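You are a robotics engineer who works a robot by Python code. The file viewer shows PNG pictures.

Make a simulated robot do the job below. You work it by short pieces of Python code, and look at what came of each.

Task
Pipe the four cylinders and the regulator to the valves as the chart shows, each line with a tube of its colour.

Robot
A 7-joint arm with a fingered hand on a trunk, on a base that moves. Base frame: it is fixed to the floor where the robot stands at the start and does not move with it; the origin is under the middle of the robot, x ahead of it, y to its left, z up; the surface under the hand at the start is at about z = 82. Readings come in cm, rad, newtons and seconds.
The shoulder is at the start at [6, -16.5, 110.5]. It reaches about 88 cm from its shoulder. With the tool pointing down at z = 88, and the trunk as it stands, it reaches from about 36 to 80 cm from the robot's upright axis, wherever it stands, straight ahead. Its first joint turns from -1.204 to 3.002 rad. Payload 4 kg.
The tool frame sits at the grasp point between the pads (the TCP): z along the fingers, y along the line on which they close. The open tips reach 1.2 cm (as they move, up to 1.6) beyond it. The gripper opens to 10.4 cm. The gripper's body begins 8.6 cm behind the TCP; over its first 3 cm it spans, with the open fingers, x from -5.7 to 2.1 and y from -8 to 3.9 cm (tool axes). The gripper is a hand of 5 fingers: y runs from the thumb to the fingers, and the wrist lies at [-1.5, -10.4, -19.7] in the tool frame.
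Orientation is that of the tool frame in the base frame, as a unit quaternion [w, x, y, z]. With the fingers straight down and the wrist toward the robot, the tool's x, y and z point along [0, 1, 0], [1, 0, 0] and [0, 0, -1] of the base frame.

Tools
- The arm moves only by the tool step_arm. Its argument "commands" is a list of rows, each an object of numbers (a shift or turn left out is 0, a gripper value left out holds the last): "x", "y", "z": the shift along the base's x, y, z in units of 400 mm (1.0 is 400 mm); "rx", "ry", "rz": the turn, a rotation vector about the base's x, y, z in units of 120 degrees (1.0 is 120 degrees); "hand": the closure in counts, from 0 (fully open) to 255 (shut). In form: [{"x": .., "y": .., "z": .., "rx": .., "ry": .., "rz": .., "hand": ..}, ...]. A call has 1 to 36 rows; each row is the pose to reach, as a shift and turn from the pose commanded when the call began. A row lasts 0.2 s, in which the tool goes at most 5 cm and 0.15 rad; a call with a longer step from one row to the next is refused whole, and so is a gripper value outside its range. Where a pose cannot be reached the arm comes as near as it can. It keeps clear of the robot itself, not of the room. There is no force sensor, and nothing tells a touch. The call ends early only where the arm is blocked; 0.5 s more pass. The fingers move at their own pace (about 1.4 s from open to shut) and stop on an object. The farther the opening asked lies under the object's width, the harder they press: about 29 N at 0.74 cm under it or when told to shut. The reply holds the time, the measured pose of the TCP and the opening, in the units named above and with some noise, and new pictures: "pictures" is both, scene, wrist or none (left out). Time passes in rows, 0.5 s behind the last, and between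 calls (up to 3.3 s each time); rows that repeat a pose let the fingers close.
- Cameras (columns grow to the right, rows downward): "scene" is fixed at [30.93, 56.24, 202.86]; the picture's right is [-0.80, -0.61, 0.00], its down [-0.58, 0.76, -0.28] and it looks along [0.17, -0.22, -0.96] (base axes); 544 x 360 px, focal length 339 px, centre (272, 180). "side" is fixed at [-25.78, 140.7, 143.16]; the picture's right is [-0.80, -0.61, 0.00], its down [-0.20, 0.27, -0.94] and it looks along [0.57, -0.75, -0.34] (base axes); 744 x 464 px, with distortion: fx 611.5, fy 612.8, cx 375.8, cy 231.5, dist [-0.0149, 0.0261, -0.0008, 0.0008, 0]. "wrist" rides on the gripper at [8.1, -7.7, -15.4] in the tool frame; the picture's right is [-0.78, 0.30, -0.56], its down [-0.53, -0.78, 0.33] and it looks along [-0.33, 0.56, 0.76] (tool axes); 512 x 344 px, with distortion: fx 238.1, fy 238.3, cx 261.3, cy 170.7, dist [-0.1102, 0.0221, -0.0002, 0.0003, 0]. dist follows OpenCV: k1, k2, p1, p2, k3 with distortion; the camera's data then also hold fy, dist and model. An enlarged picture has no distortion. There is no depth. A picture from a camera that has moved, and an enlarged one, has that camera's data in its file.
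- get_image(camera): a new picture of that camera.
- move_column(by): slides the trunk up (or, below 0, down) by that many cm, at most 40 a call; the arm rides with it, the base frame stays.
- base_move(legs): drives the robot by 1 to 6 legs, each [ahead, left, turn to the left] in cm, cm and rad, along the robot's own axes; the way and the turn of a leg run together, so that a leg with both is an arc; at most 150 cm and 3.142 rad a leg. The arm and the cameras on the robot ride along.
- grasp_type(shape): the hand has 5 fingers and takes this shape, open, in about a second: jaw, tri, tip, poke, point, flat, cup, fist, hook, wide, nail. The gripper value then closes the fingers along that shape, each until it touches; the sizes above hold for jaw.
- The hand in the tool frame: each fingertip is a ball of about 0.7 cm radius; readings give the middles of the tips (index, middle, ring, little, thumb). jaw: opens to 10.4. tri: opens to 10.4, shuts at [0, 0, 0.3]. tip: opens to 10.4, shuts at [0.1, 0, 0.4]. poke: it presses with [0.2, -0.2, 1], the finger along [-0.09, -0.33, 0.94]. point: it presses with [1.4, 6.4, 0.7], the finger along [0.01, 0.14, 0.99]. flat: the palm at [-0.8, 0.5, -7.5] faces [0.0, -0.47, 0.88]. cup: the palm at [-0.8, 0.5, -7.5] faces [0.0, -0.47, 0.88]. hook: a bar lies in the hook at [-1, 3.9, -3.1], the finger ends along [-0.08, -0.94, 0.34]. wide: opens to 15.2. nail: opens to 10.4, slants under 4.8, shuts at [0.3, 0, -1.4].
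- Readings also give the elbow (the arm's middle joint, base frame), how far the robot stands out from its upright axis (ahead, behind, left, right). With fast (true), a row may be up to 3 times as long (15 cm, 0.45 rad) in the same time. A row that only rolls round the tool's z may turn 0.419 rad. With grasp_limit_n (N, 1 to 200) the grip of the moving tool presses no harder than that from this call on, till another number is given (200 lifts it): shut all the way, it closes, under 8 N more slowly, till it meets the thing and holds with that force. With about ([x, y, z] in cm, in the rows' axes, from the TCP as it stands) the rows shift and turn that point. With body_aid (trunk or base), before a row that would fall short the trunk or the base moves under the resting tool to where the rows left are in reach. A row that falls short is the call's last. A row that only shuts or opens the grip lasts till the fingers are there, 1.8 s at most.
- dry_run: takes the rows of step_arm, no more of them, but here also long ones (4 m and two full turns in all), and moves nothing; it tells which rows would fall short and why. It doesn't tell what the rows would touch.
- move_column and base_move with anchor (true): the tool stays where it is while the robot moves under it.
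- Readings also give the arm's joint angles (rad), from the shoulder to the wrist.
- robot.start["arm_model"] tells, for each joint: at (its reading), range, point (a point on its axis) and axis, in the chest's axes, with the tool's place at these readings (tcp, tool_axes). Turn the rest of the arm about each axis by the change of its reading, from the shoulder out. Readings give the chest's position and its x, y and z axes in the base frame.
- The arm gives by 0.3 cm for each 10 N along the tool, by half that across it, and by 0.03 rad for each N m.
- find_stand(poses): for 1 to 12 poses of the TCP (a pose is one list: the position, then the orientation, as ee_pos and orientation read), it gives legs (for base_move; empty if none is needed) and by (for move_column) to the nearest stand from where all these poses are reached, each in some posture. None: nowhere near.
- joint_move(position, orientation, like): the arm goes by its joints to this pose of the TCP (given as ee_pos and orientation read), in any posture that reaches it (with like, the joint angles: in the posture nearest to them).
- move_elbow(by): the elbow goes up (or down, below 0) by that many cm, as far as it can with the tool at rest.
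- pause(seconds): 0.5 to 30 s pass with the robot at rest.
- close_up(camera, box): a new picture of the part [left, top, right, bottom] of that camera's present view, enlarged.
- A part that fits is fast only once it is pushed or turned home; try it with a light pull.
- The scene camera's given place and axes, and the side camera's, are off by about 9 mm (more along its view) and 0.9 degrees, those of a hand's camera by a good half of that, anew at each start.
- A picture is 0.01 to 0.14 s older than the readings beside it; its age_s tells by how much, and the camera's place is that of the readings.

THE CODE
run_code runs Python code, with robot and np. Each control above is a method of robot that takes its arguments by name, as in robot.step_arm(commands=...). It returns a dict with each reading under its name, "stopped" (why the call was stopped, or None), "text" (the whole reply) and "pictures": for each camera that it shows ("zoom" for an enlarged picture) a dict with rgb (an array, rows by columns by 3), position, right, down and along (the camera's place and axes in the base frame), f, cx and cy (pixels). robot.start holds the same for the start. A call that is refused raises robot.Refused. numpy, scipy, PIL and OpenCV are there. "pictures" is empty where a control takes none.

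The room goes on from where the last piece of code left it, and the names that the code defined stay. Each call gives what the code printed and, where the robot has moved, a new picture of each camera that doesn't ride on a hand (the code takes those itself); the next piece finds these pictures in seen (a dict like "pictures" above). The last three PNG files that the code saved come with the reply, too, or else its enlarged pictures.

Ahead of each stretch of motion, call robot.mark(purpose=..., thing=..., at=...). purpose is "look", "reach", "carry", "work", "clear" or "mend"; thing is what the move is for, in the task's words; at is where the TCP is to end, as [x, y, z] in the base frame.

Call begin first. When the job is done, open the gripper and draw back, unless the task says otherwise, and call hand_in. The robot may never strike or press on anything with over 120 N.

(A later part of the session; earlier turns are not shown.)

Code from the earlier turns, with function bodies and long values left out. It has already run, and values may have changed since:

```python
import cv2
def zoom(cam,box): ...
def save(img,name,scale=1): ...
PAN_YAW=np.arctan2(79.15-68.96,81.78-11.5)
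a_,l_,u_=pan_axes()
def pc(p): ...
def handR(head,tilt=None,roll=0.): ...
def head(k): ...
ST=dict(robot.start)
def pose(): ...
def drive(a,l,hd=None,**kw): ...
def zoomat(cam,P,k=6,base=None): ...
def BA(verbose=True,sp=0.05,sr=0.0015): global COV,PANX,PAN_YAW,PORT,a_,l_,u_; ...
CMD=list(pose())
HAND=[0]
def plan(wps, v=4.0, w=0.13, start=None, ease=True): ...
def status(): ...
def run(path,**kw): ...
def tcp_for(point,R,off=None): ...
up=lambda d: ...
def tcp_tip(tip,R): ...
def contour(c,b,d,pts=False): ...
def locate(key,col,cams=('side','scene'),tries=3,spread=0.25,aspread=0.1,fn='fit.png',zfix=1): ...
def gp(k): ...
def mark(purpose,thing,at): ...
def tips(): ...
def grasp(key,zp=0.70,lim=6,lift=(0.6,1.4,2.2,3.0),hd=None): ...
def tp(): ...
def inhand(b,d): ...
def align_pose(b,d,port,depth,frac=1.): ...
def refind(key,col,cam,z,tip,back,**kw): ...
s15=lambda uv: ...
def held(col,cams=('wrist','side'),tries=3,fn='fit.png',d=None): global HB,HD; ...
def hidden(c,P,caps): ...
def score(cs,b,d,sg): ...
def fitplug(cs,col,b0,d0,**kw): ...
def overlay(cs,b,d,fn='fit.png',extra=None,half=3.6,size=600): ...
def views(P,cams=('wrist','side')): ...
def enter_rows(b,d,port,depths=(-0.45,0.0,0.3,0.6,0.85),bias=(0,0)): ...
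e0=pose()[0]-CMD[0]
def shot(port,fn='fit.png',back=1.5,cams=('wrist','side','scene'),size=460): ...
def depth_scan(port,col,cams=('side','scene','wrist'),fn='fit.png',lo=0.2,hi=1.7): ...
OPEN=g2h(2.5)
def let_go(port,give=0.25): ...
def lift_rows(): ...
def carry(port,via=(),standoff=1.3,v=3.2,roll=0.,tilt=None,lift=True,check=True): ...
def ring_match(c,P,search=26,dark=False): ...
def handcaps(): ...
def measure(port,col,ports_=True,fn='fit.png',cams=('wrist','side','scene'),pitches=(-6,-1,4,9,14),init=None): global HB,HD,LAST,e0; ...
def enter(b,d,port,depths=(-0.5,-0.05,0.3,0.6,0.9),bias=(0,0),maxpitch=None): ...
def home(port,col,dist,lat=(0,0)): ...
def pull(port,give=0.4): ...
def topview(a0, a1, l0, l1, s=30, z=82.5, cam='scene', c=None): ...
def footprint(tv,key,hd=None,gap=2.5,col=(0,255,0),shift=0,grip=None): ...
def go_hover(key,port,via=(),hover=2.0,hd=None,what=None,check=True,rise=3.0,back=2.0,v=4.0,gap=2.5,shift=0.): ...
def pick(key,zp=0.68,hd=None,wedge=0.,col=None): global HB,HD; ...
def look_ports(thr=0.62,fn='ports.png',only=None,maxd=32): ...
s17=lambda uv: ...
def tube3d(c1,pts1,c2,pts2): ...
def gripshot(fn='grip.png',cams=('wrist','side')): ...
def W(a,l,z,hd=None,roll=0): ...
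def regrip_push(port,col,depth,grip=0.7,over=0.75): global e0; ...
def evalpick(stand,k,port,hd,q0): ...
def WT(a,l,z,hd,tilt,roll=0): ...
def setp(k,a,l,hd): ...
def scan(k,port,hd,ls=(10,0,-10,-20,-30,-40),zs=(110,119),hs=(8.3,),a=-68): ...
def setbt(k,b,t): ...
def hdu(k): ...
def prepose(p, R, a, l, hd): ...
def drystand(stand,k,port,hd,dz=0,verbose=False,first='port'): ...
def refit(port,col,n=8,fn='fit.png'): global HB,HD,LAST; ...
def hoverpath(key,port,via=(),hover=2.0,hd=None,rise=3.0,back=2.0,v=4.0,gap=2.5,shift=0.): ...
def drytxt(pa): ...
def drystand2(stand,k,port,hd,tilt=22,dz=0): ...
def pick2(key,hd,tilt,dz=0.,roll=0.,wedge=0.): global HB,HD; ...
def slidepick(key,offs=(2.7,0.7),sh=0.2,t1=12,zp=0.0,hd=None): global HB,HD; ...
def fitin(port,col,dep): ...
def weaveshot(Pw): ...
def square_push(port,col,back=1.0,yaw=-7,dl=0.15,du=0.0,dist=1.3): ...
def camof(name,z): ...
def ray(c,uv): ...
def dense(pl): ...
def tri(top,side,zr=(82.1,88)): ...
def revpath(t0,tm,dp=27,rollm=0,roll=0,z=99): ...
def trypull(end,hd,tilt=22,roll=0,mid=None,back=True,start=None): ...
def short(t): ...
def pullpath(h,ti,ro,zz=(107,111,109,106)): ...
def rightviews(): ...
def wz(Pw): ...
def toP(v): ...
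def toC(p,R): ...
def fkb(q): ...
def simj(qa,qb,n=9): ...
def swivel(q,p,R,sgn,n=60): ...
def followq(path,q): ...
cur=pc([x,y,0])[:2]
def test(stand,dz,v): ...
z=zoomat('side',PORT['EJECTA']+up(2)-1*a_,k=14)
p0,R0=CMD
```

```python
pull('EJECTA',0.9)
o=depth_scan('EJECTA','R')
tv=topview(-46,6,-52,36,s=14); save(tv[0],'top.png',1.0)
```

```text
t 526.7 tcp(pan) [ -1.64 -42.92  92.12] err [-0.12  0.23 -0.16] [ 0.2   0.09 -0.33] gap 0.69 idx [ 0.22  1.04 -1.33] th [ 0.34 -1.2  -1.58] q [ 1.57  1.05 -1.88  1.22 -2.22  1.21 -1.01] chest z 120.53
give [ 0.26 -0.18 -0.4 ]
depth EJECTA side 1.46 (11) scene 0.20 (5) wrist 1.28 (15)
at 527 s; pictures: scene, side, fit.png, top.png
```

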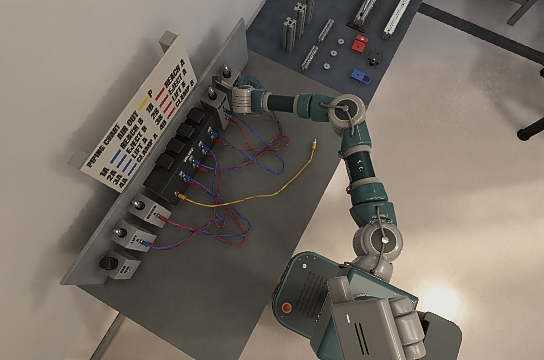

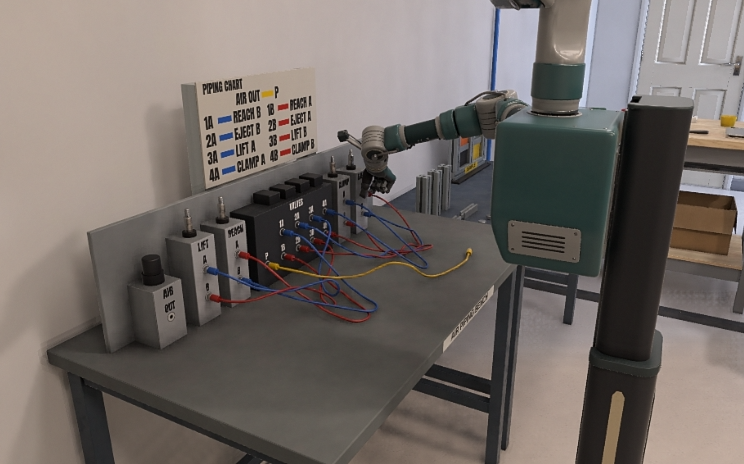

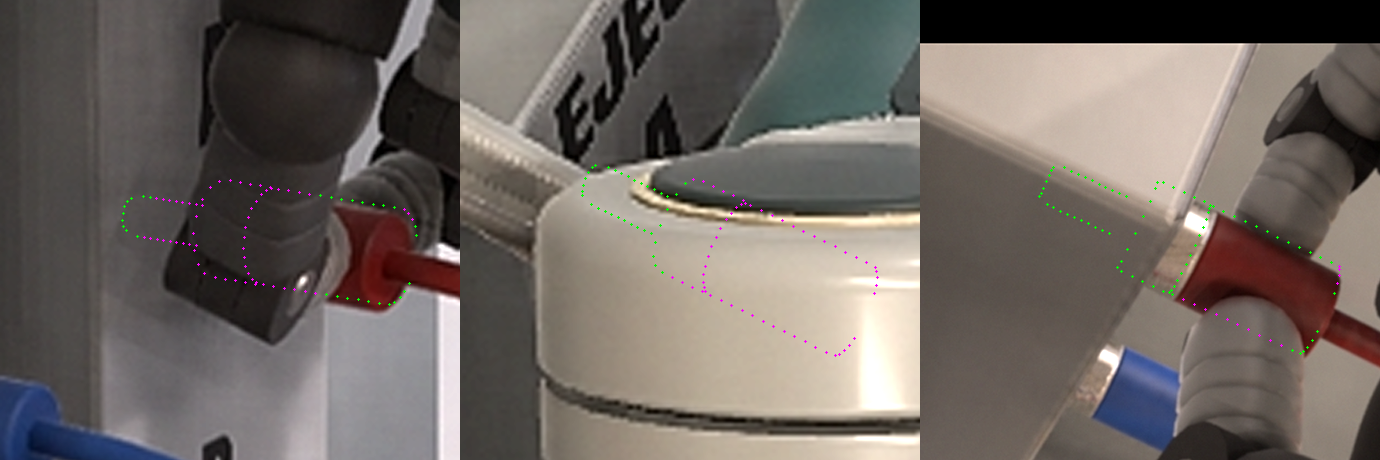

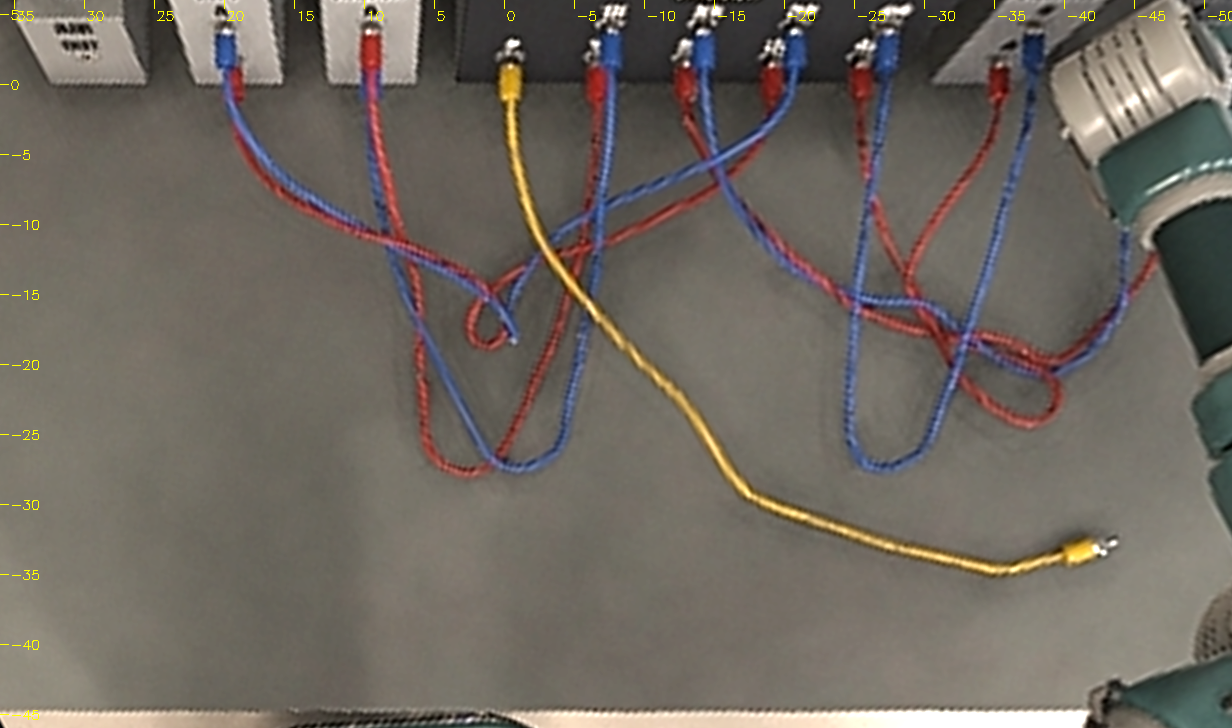

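```python
setbt('Y1',(-33.7,-40.0),(-32.5,-44.0)); locate('Y1','Y',zfix=None)
hd=head('Y1')
vY=[W(-14,-45,97,-10),W(-27,-43,92,-48)]
hp=hoverpath('Y1','EJECTA',via=vY,rise=3.5)
print(len(hp),short(drytxt(hp)))
Rg=handR(hd); pg=tcp_for(gp('Y1'),Rg)
up1=plan([W(-34,-38,89,-52),W(-34,-30,96,-30)],start=(pg,Rg),v=3.2)
print(short(drytxt(hp+up1)))
Ri=handR(PAN_YAW,None,np.radians(10)); pi=tcp_tip(PORT['AIR']-1.3*a_,Ri)
for L in (18,20,22):
    stand=(-68,L,np.radians(11.9)); sh=(L-cur[1])*l_
    s0=(up1[-1][0]+sh,up1[-1][1])
    cp=plan([W(-30,2,98,-5),W(-22,22,96,10,5),W(-11,29,90,8.3,10),(pi-1.5*a_,Ri),(pi,Ri),(pi+3*a_,Ri)],start=s0,v=3.2)
    pp=hp[::3]+up1+[(*prepose(P,R,*stand),255) for P,R,_ in cp]
    print(L,short(drytxt(pp)))
```

```text
Y1 score 86 back [-33.79 -39.8   82.72] head -67.9 pitch -1.0
17 ok
ok
18 ok
20 ok
22 ok
at 527 s; pictures: scene, side, fit.png
```

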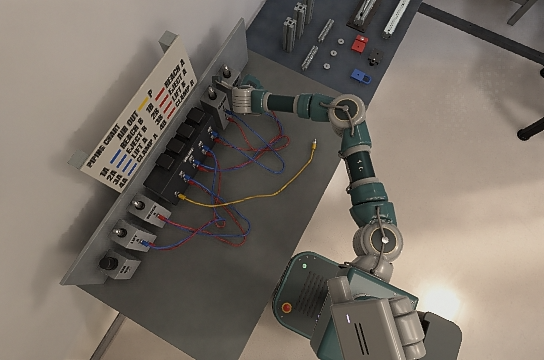

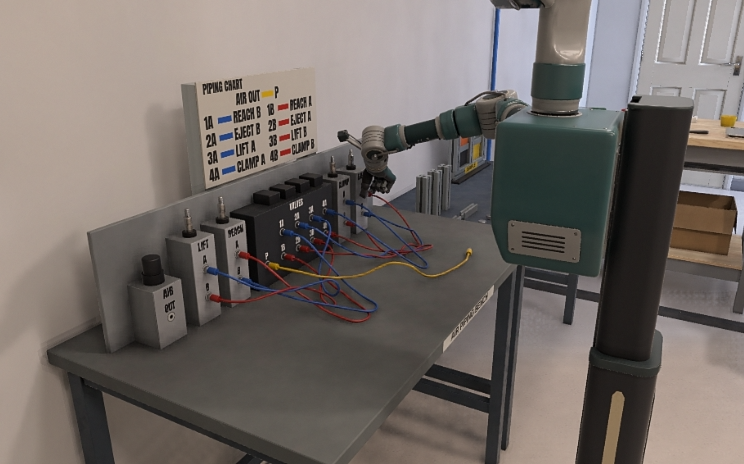

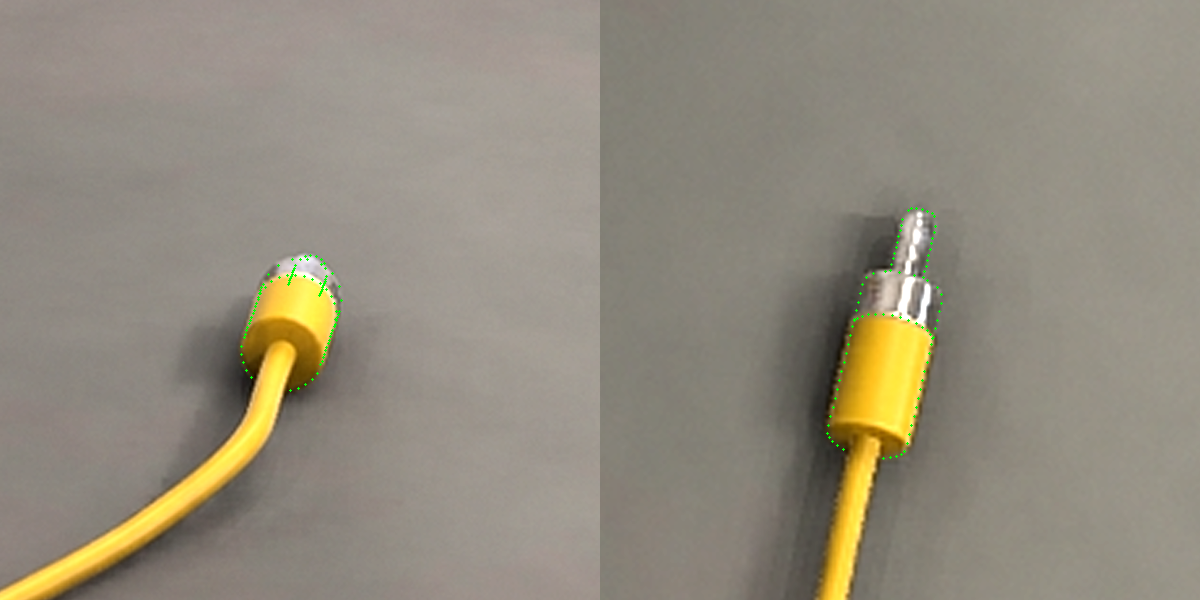

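```python
ok=go_hover('Y1','EJECTA',via=vY,gap=2.3,rise=3.5,what='free end of the yellow tube')
print(ok)
depth_scan('EJECTA','R',cams=('side','scene'),fn='z.png')
locate('Y1','Y',cams=('wrist','side'),zfix=1)
```

```text
t 530.4 tcp(pan) [-33.89 -40.47  83.24] err [-0.34  0.41 -0.01] [ 0.1   0.37 -0.26] gap 2.35 idx [ 0.21  1.92 -1.27] th [ 0.24 -1.92 -1.45] q [ 1.41  1.35 -1.98  1.8  -1.84  1.76  0.48] chest z 120.39
True
depth EJECTA side 1.43 (37) scene 1.34 (43)
Y1 score 54 back [-33.8  -39.72  82.7 ] head -65.9 pitch 0.0
at 530 s; pictures: scene, side, z.png, fit.png
```

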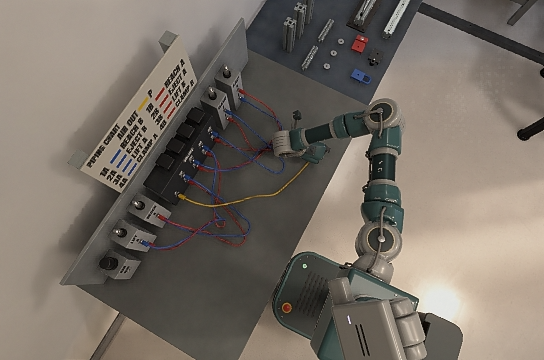

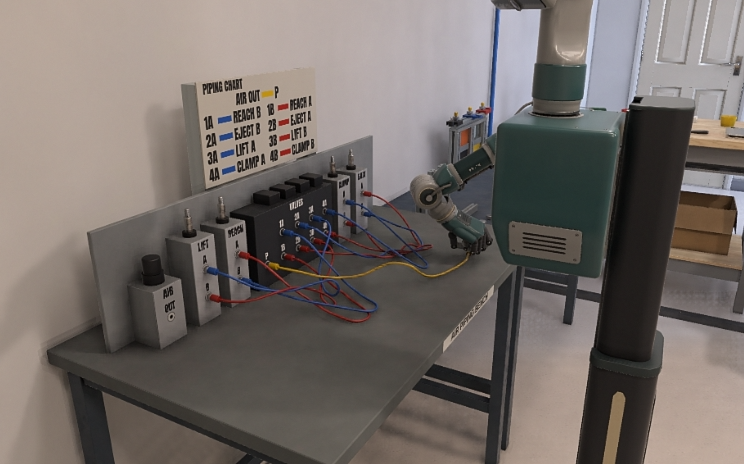

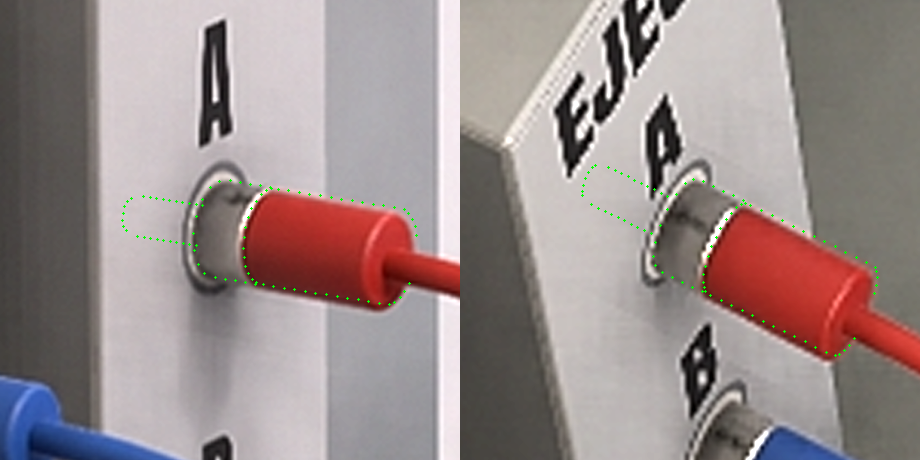

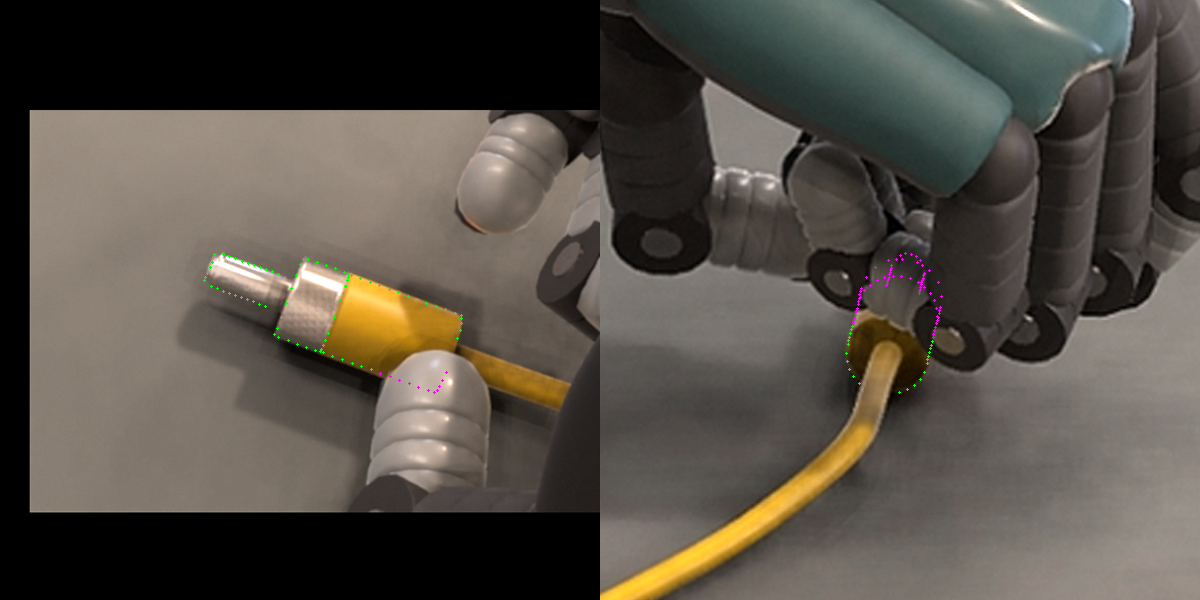

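```python
dist=pick('Y1',col='Y'); print(dist)
```

```text
t 532.5 tcp(pan) [-33.47 -40.9   81.34] err [ 0.13 -0.05  0.11] [ 0.   -0.41 -0.08] gap 0.98 idx [ 0.27  1.1  -1.44] th [ 0.31 -1.45 -1.55] q [ 1.36  1.33 -1.99  1.76 -1.89  1.7   0.45] chest z 120.42
tips [-34.62 -40.92  82.77] [-32.16 -40.22  82.9 ] dist 2.55
2.552684861082545
at 533 s; pictures: scene, side, grip.png
```

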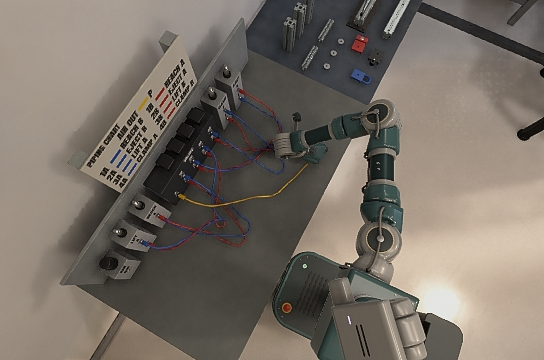

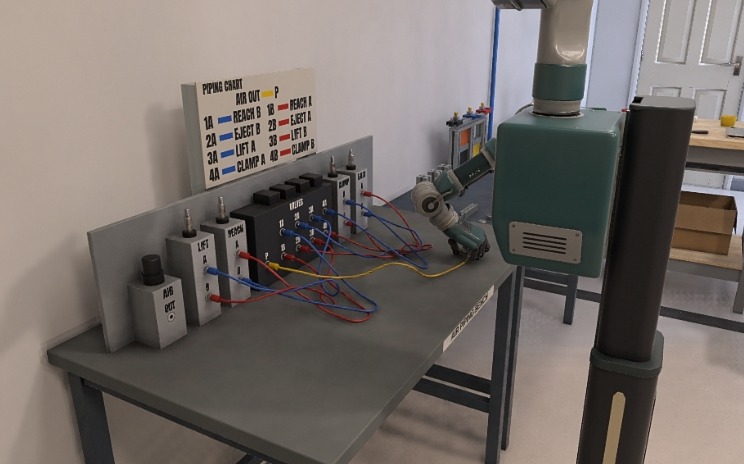

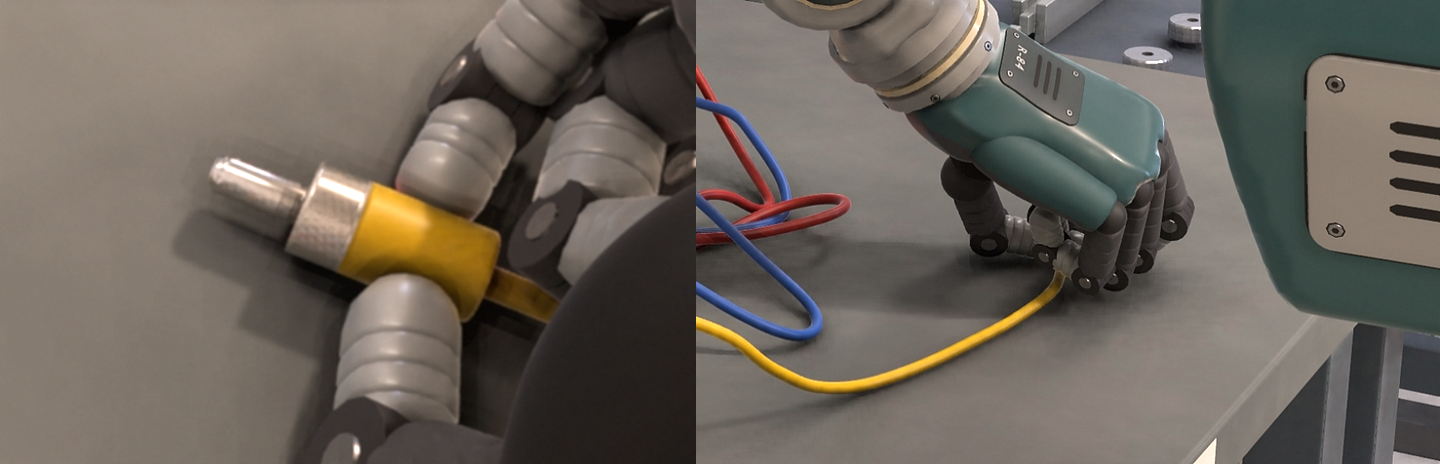

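```python
Ri=handR(PAN_YAW,None,np.radians(10)); pi=tcp_tip(PORT['AIR']-1.3*a_,Ri)
pa=lift_rows(); pa+=plan([W(-34,-38,89,-52),W(-34,-30,96,-30)],start=pa[-1][:2],v=3.2)
mark('carry','yellow tube to port AIR OUT',pi+2.7*a_)
run(pa,grasp_limit_n=15); tips()
r=drive(-68,19.5,np.radians(11.9)); print(r['stopped']); CMD[:]=pose(); tips(); status()
Cp=np.array(ST['chest position']); Ca=np.array(ST['chest axes']).T
vA=[W(-31,2,99,-5),W(-23,22,97,10,5),W(-11,29,90,8.3,10)]
cp=plan(vA+[(pi-1.5*a_,Ri),(pi,Ri),(pi+3*a_,Ri)],v=3.2); print(len(cp),short(drytxt(cp)))
print('cam at AIR',pc(pi+2.9*a_+Ri@np.array([8.1,-7.7,-15.4])))
z=zoomat('side',PORT['AIR']+up(5),k=6); save(np.clip(z['rgb']*1.4,0,255),'side.png')
```

```text
t 534.8 tcp(pan) [-33.8  -30.28  94.57] err [ 0.   -0.    0.02] [ 0.1  -0.23  0.04] gap 0.74 idx [ 0.32  1.05 -1.22] th [ 0.31 -1.45 -1.55] q [ 1.64  1.4  -1.97  2.38 -2.04  2.04  0.27] chest z 120.73
tips [-34.58 -31.01  95.82] [-33.14 -28.96  96.13] dist 2.52
leg [ 1.   13.25  0.  ] now [-67.79  18.98] 11.5
None
tips [-34.37 -18.45  95.8 ] [-33.01 -16.28  96.01] dist 2.57
t 536.5 tcp(pan) [-33.59 -17.72  94.55] err [0. 0. 0.] [0. 0. 0.] gap 0.74 idx [ 0.32  1.05 -1.22] th [ 0.14 -1.5  -1.51] q [ 1.67  1.39 -2.02  2.37 -2.04  2.02  0.27] chest z 120.85
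23 ok
cam at AIR [  0.24  33.75 104.42]
at 537 s; pictures: scene, side, side.png
```

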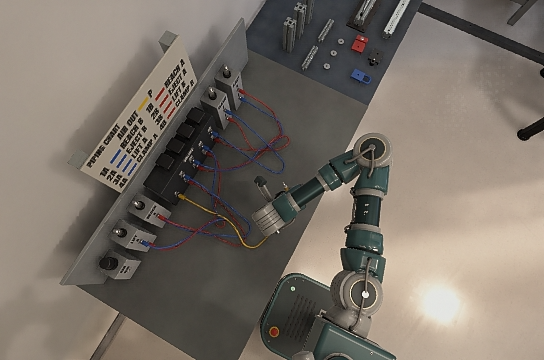

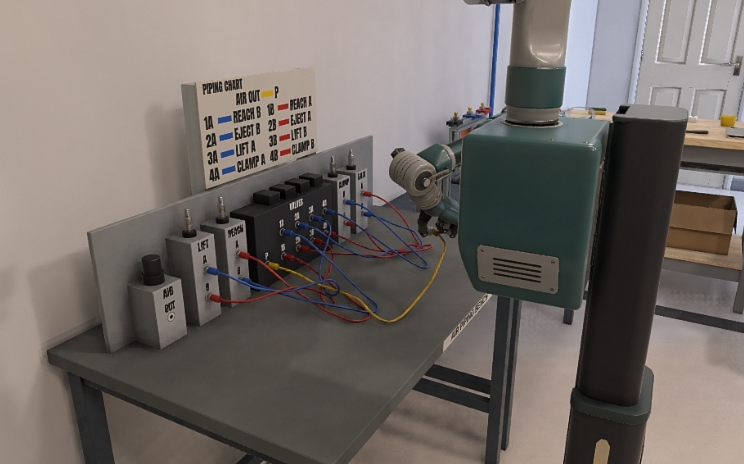

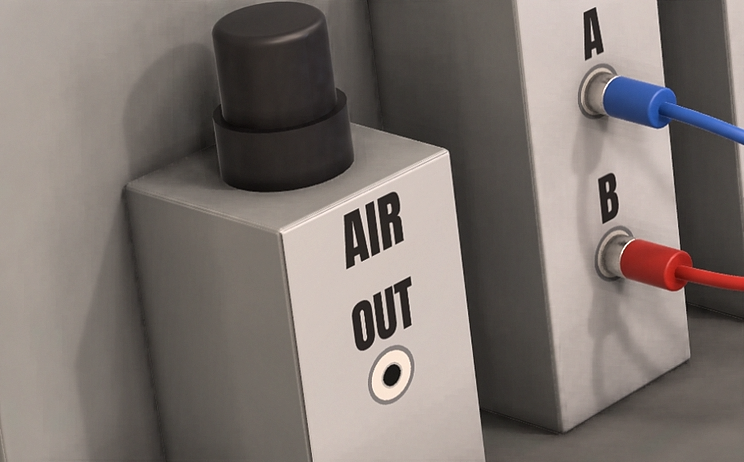

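```python
vA=[W(-28,0,98,-5),W(-23,22,97,10,5),W(-11,29,90,8.3,10)]
ok=carry('AIR',via=vA,roll=np.radians(10),lift=False)
print(ok)
if ok: b,d=measure('AIR','Y',pitches=(-1,4,9,14,20))
```

```text
t 541.8 tcp(pan) [-4.44 29.44 86.3 ] err [-0.08  0.26  0.27] [0.18 0.17 0.21] gap 0.74 idx [ 0.34  0.96 -1.39] th [ 0.3 -1.3 -1.6] q [ 1.38 -0.07 -1.78  0.99 -2.11  1.64 -0.21] chest z 121.17
tips [-4.64 28.25 87.52] [-4.76 30.44 88.1 ] dist 2.27
True
ports: AIR(-0.02,0.02;0.75)
BA cost 38.3 n 131 panel [72.84 52.91] 8.24 87.49 +- [0.04 0.04 0.   0.08]
  cands [(76, array([-1.38,  0.45,  0.04])), (76, array([-1.38,  0.45,  0.05])), (75, array([-1.38,  0.45,  0.04])), (75, array([-1.38,  0.45,  0.04]))]
score 74 tip a,l,u [-1.37  0.46  0.06]  yaw 2.3 pitch 1.4 in hand [ 0.13 -0.11 -1.2 ] [ 0.93 -0.04  0.36]
at 543 s; pictures: scene, side, ports.png, fit.png
```

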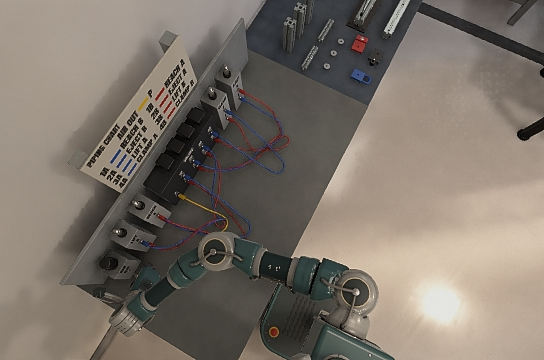

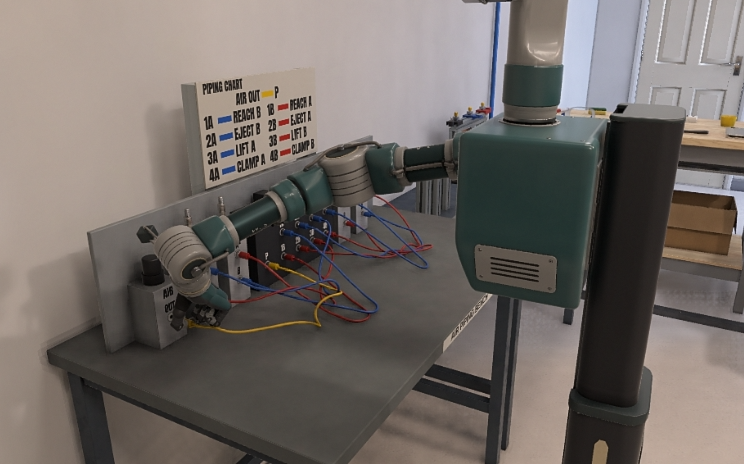

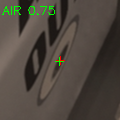

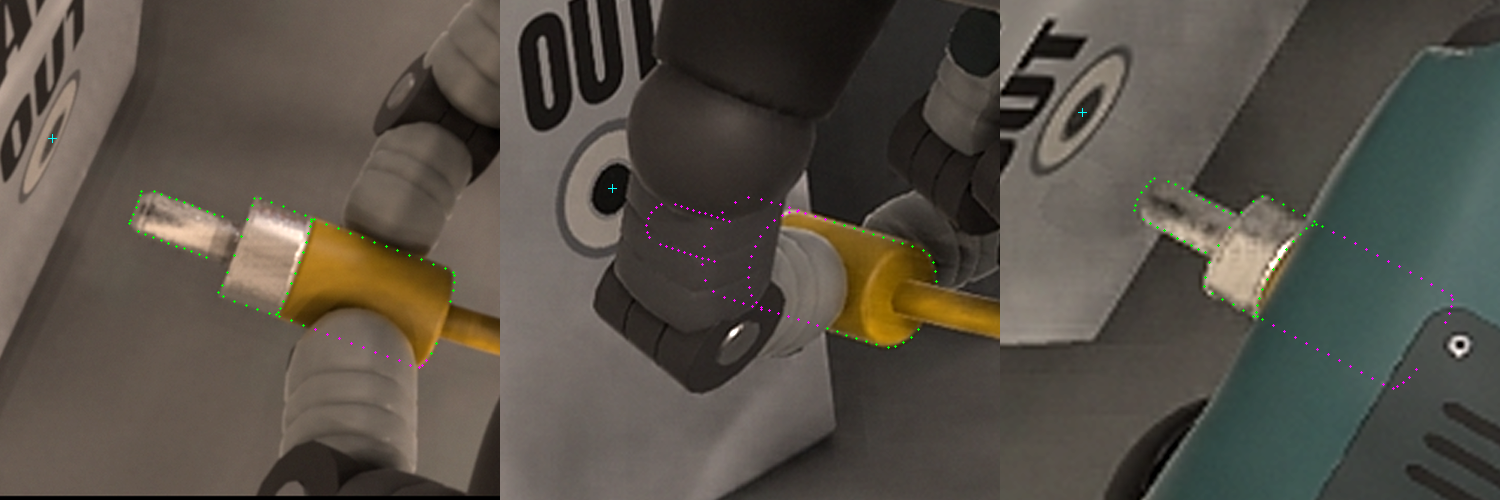

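```python
enter(b,d,'AIR',maxpitch=0)
o=depth_scan('AIR','Y',lo=-0.3)
dep=o[2][1]
b1,d1=fitin('AIR','Y',dep)
```

```text
t 544.5 tcp(pan) [-2.12 29.01 86.13] err [-0.01  0.16  0.08] [0.08 0.04 0.05] gap 0.75 idx [ 0.34  0.96 -1.39] th [ 0.3 -1.3 -1.6] q [ 1.34 -0.12 -1.7   0.83 -2.19  1.64 -0.3 ] chest z 120.74
tips [-2.37 27.82 87.36] [-2.4  30.02 87.93] dist 2.27
give [ 0.05 -0.1  -0.19]
depth AIR side 0.78 (16) scene 0.06 (6) wrist 0.72 (26)
46 tip a,l,u [ 0.74 -0.04  0.04]  yaw 0.1 pitch 2.7 back [-3.46 -0.05 -0.16]
47 tip a,l,u [ 0.74 -0.04  0.03]  yaw 0.1 pitch 2.6 back [-3.46 -0.05 -0.16]
45 tip a,l,u [ 0.74 -0.04  0.03]  yaw 0.1 pitch 2.6 back [-3.46 -0.05 -0.16]
at 544 s; pictures: scene, side, fit.png
```

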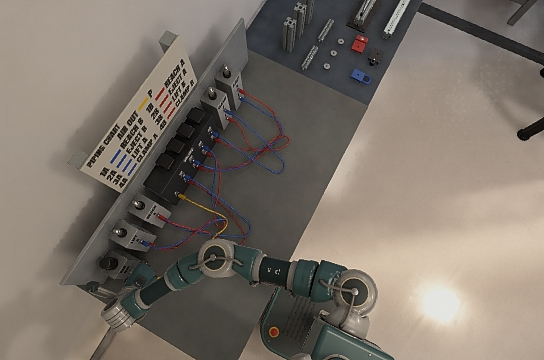

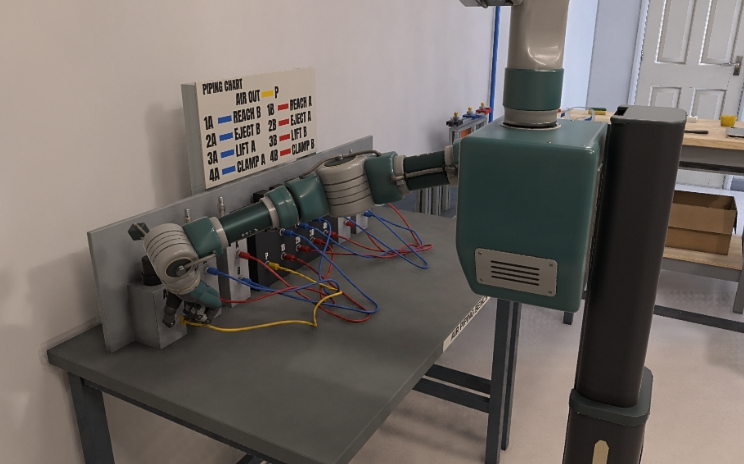

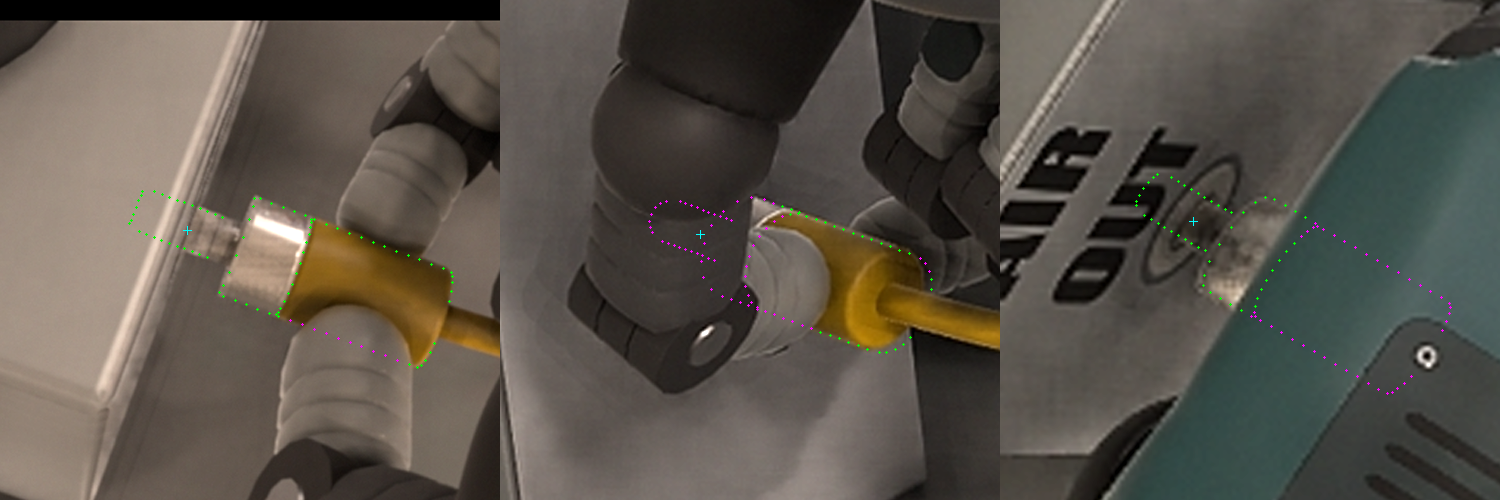

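```python
p0,R0=CMD; print(drytxt([(p0+1.3*a_,R0,255)]))
o,g=home('AIR','Y',1.25,(0.05,0.15))
```

```text
ok
t 545.7 tcp(pan) [-1.29 29.17 86.17] err [-0.44  0.21 -0.03] [ 0.12  0.08 -0.17] gap 0.72 idx [ 0.35  0.95 -1.4 ] th [ 0.14 -1.13 -1.65] q [ 1.34 -0.16 -1.7   0.74 -2.18  1.62 -0.34] chest z 120.7
tips [-1.54 27.99 87.41] [-1.74 30.02 87.93] dist 2.11
give [-0.37  0.01 -0.3 ]
depth AIR side 1.52 (14) scene 1.04 (3) wrist 1.28 (19)
at 546 s; pictures: scene, side, fit.png
```

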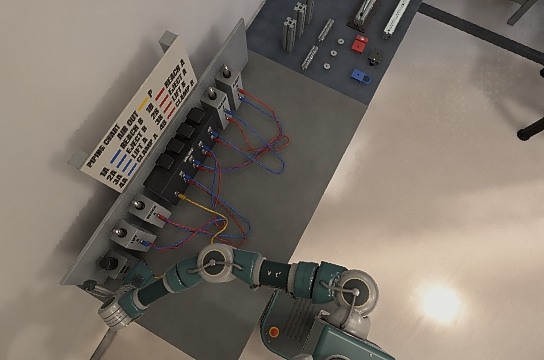

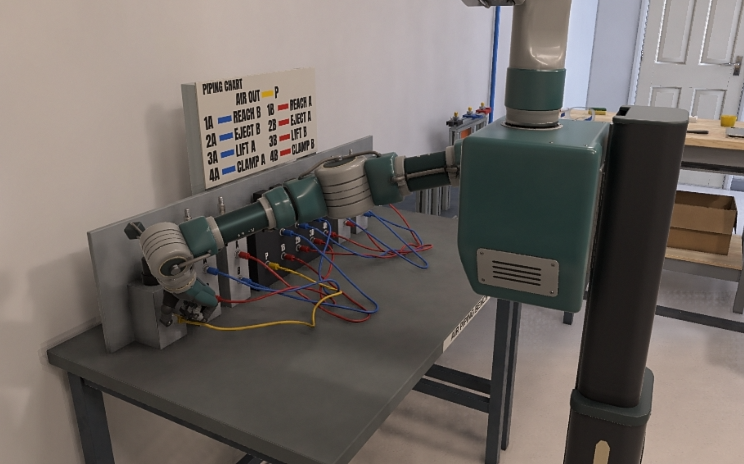

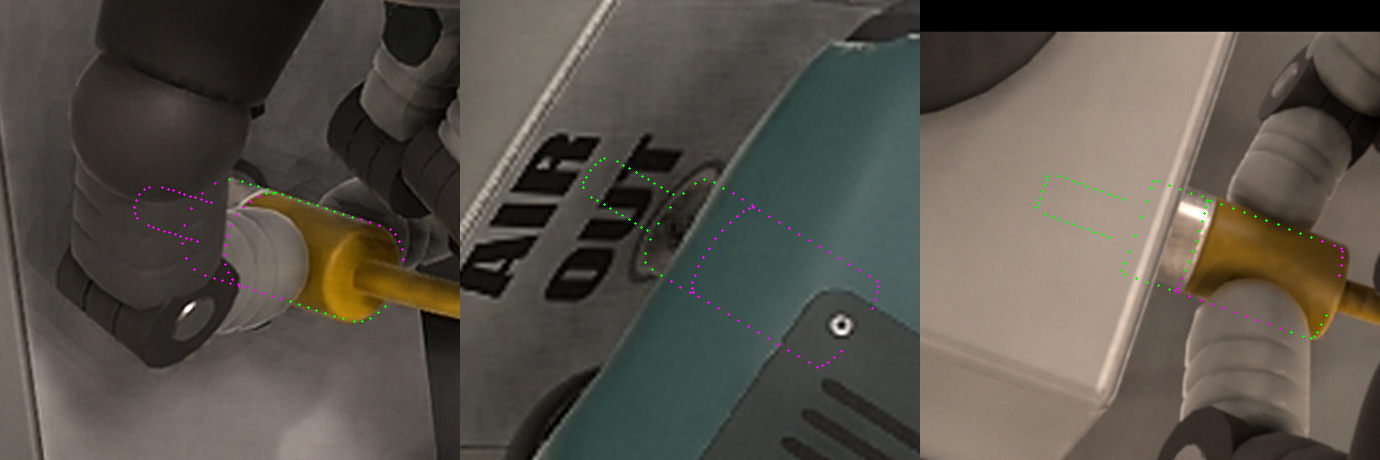

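```python
b1,d1=fitin('AIR','Y',1.35)
```

```text
33 tip a,l,u [ 1.3  -0.02  0.05]  yaw 0.7 pitch 2.4 back [-2.9  -0.07 -0.12]
33 tip a,l,u [ 1.29 -0.07  0.  ]  yaw -0.0 pitch 1.5 back [-2.91 -0.07 -0.11]
35 tip a,l,u [ 1.29 -0.07  0.  ]  yaw -0.0 pitch 1.5 back [-2.91 -0.07 -0.11]
at 546 s; pictures: fit.png
```

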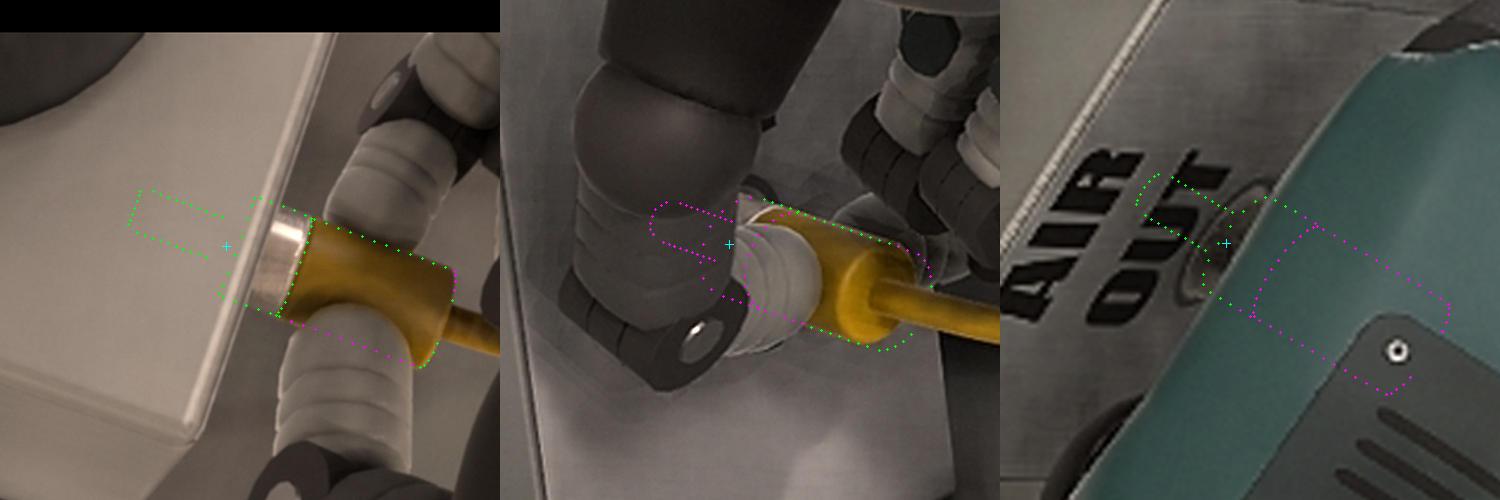

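```python
pull('AIR',0.5)
o=depth_scan('AIR','Y')
```

```text
t 546.7 tcp(pan) [-1.55 29.16 86.26] err [0.19 0.29 0.06] [-0.02 -0.19  0.01] gap 0.64 idx [ 0.31  0.92 -1.36] th [ 0.43 -1.27 -1.49] q [ 1.32 -0.13 -1.66  0.8  -2.23  1.64 -0.32] chest z 120.96
give [ 0.26 -0.   -0.21]
depth AIR side 1.43 (17) scene 0.71 (4) wrist 1.43 (19)
at 547 s; pictures: scene, side, fit.png
```

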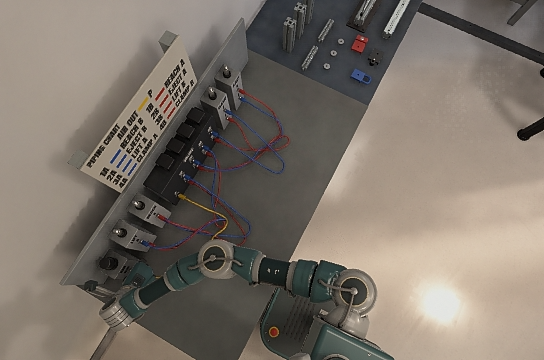

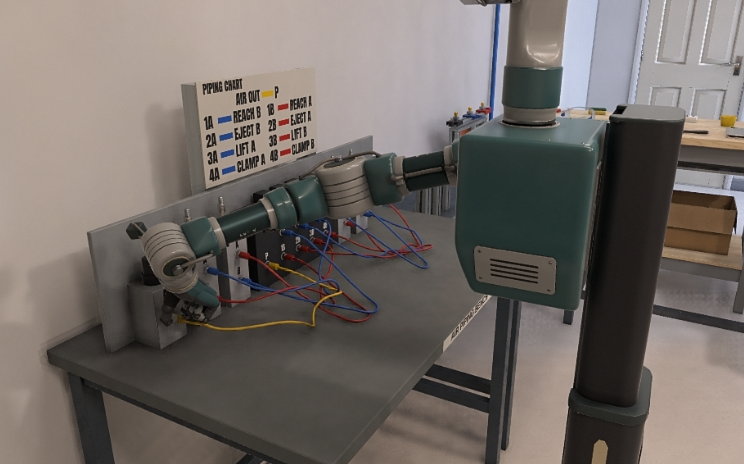

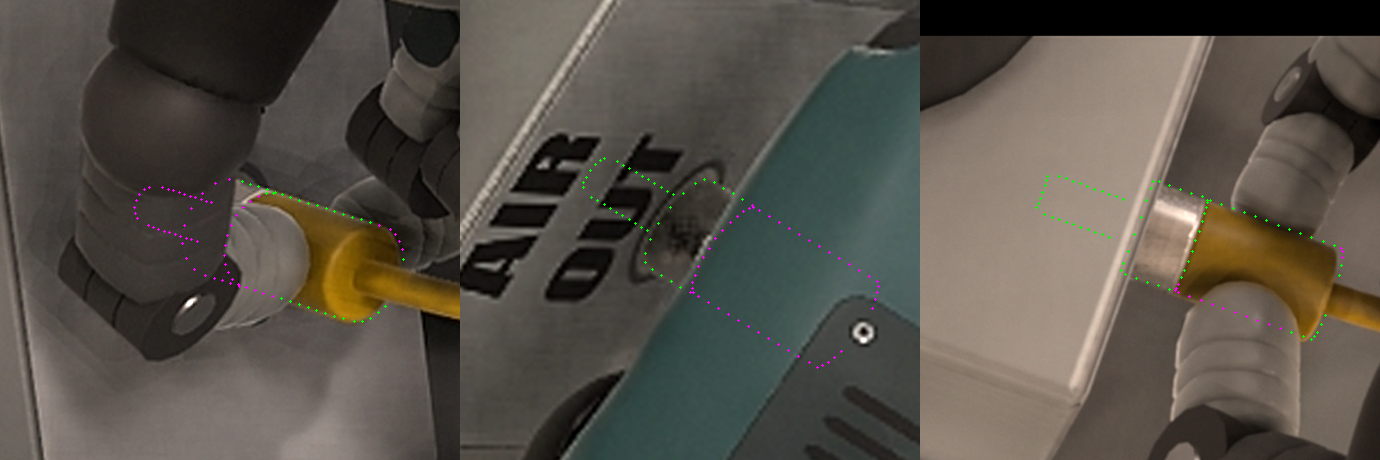

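```python
pa=let_go('AIR'); st=pa[-1][:2]; h0=HAND[0]; HAND[0]=OPEN
wps=[(st[0]+up(3.5)-1.5*a_,st[1],OPEN),(*W(-11,27,98,8.3,7),150),(*W(-20,15,103,8.3,3),60),(*W(-26,0,104,8.3,0),0)]
pa+=plan(wps,start=st,v=4); HAND[0]=h0
t=drytxt(pa); print(len(pa),t)
if t=='ok':
    mark('clear','yellow plug in AIR OUT',pa[-1][0]); run(pa,grasp_limit_n=200); tips()
```

```text
15 ok
t 550.4 tcp(pan) [-25.71   0.18 102.46] err [-0.08  0.27 -0.09] [0.47 0.07 0.09] gap 9.68 idx [-0.06  5.7   0.2 ] th [-0.04 -5.93  0.13] q [ 2.14  0.77 -2.21  2.42 -1.78  1.79  0.15] chest z 121.08
tips [-25.68  -5.52 102.2 ] [-25.72   6.11 102.37] dist 11.63
at 550 s; pictures: scene, side
```

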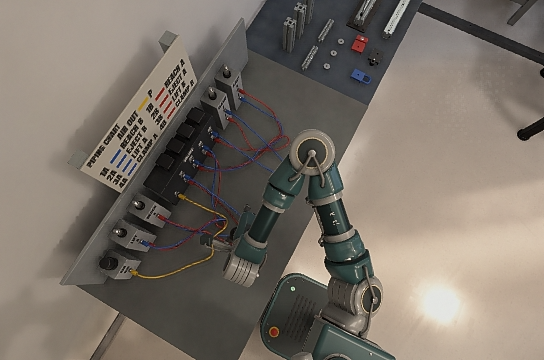

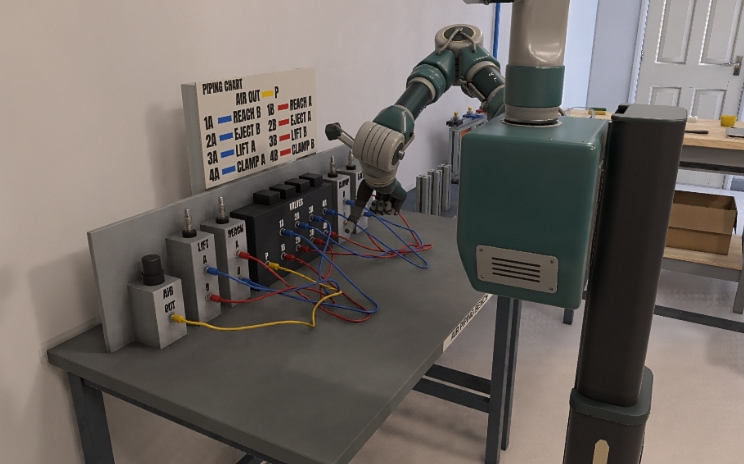

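```python
want={'AIR':'Y','P':'Y','1A':'B','REACHB':'B','2A':'B','EJECTB':'B','3A':'B','LIFTA':'B','4A':'B','CLAMPA':'B','1B':'R','REACHA':'R','2B':'R','EJECTA':'R','3B':'R','LIFTB':'R','4B':'R','CLAMPB':'R'}
for k,c in want.items(): depth_scan(k,c,cams=('side','scene'),fn='tmp.png')
z=zoom('side',[180,65,330,195]); A=cv2.resize(z['rgb'],None,fx=1.5,fy=1.5); save(np.clip(A*1.1,0,255),'chart.png')
z1=zoom('side',[140,225,290,345]); z2=zoom('side',[255,180,405,290])
h=700; f=lambda z:cv2.resize(z['rgb'],(int(z['rgb'].shape[1]*h/z['rgb'].shape[0]),h),interpolation=cv2.INTER_CUBIC)
save(np.clip(np.hstack([f(z1),f(z2)])*1.5,0,255),'side.png')
tv=topview(-36,8,-54,36,s=18); save(tv[0],'top.png',1.0)
```

```text
depth AIR side 1.34 (39) scene 1.40 (37)
depth P side 1.31 (33) scene 1.34 (39)
depth 1A side 1.31 (38) scene 1.34 (38)
depth REACHB side 1.34 (28) scene 1.34 (29)
depth 2A side 1.34 (39) scene 1.34 (38)
depth EJECTB side 1.40 (31) scene 1.34 (43)
depth 3A side 1.34 (37) scene 1.34 (40)
depth LIFTA side 1.34 (43) scene 1.34 (40)
depth 4A side 1.34 (38) scene 1.34 (40)
depth CLAMPA side 1.34 (40) scene 1.34 (41)
depth 1B side 1.34 (44) scene 1.34 (36)
depth REACHA side 1.34 (41) scene 1.34 (43)
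depth 2B side 1.31 (44) scene 1.34 (36)
depth EJECTA side 0.20 (0) scene 1.34 (43)
depth 3B side 1.34 (37) scene 1.34 (41)
depth LIFTB side 1.28 (43) scene 1.34 (22)
depth 4B side 1.34 (34) scene 1.34 (44)
depth CLAMPB side 0.50 (1) scene 1.34 (44)
at 584 s; pictures: tmp.png, chart.png, top.png
```

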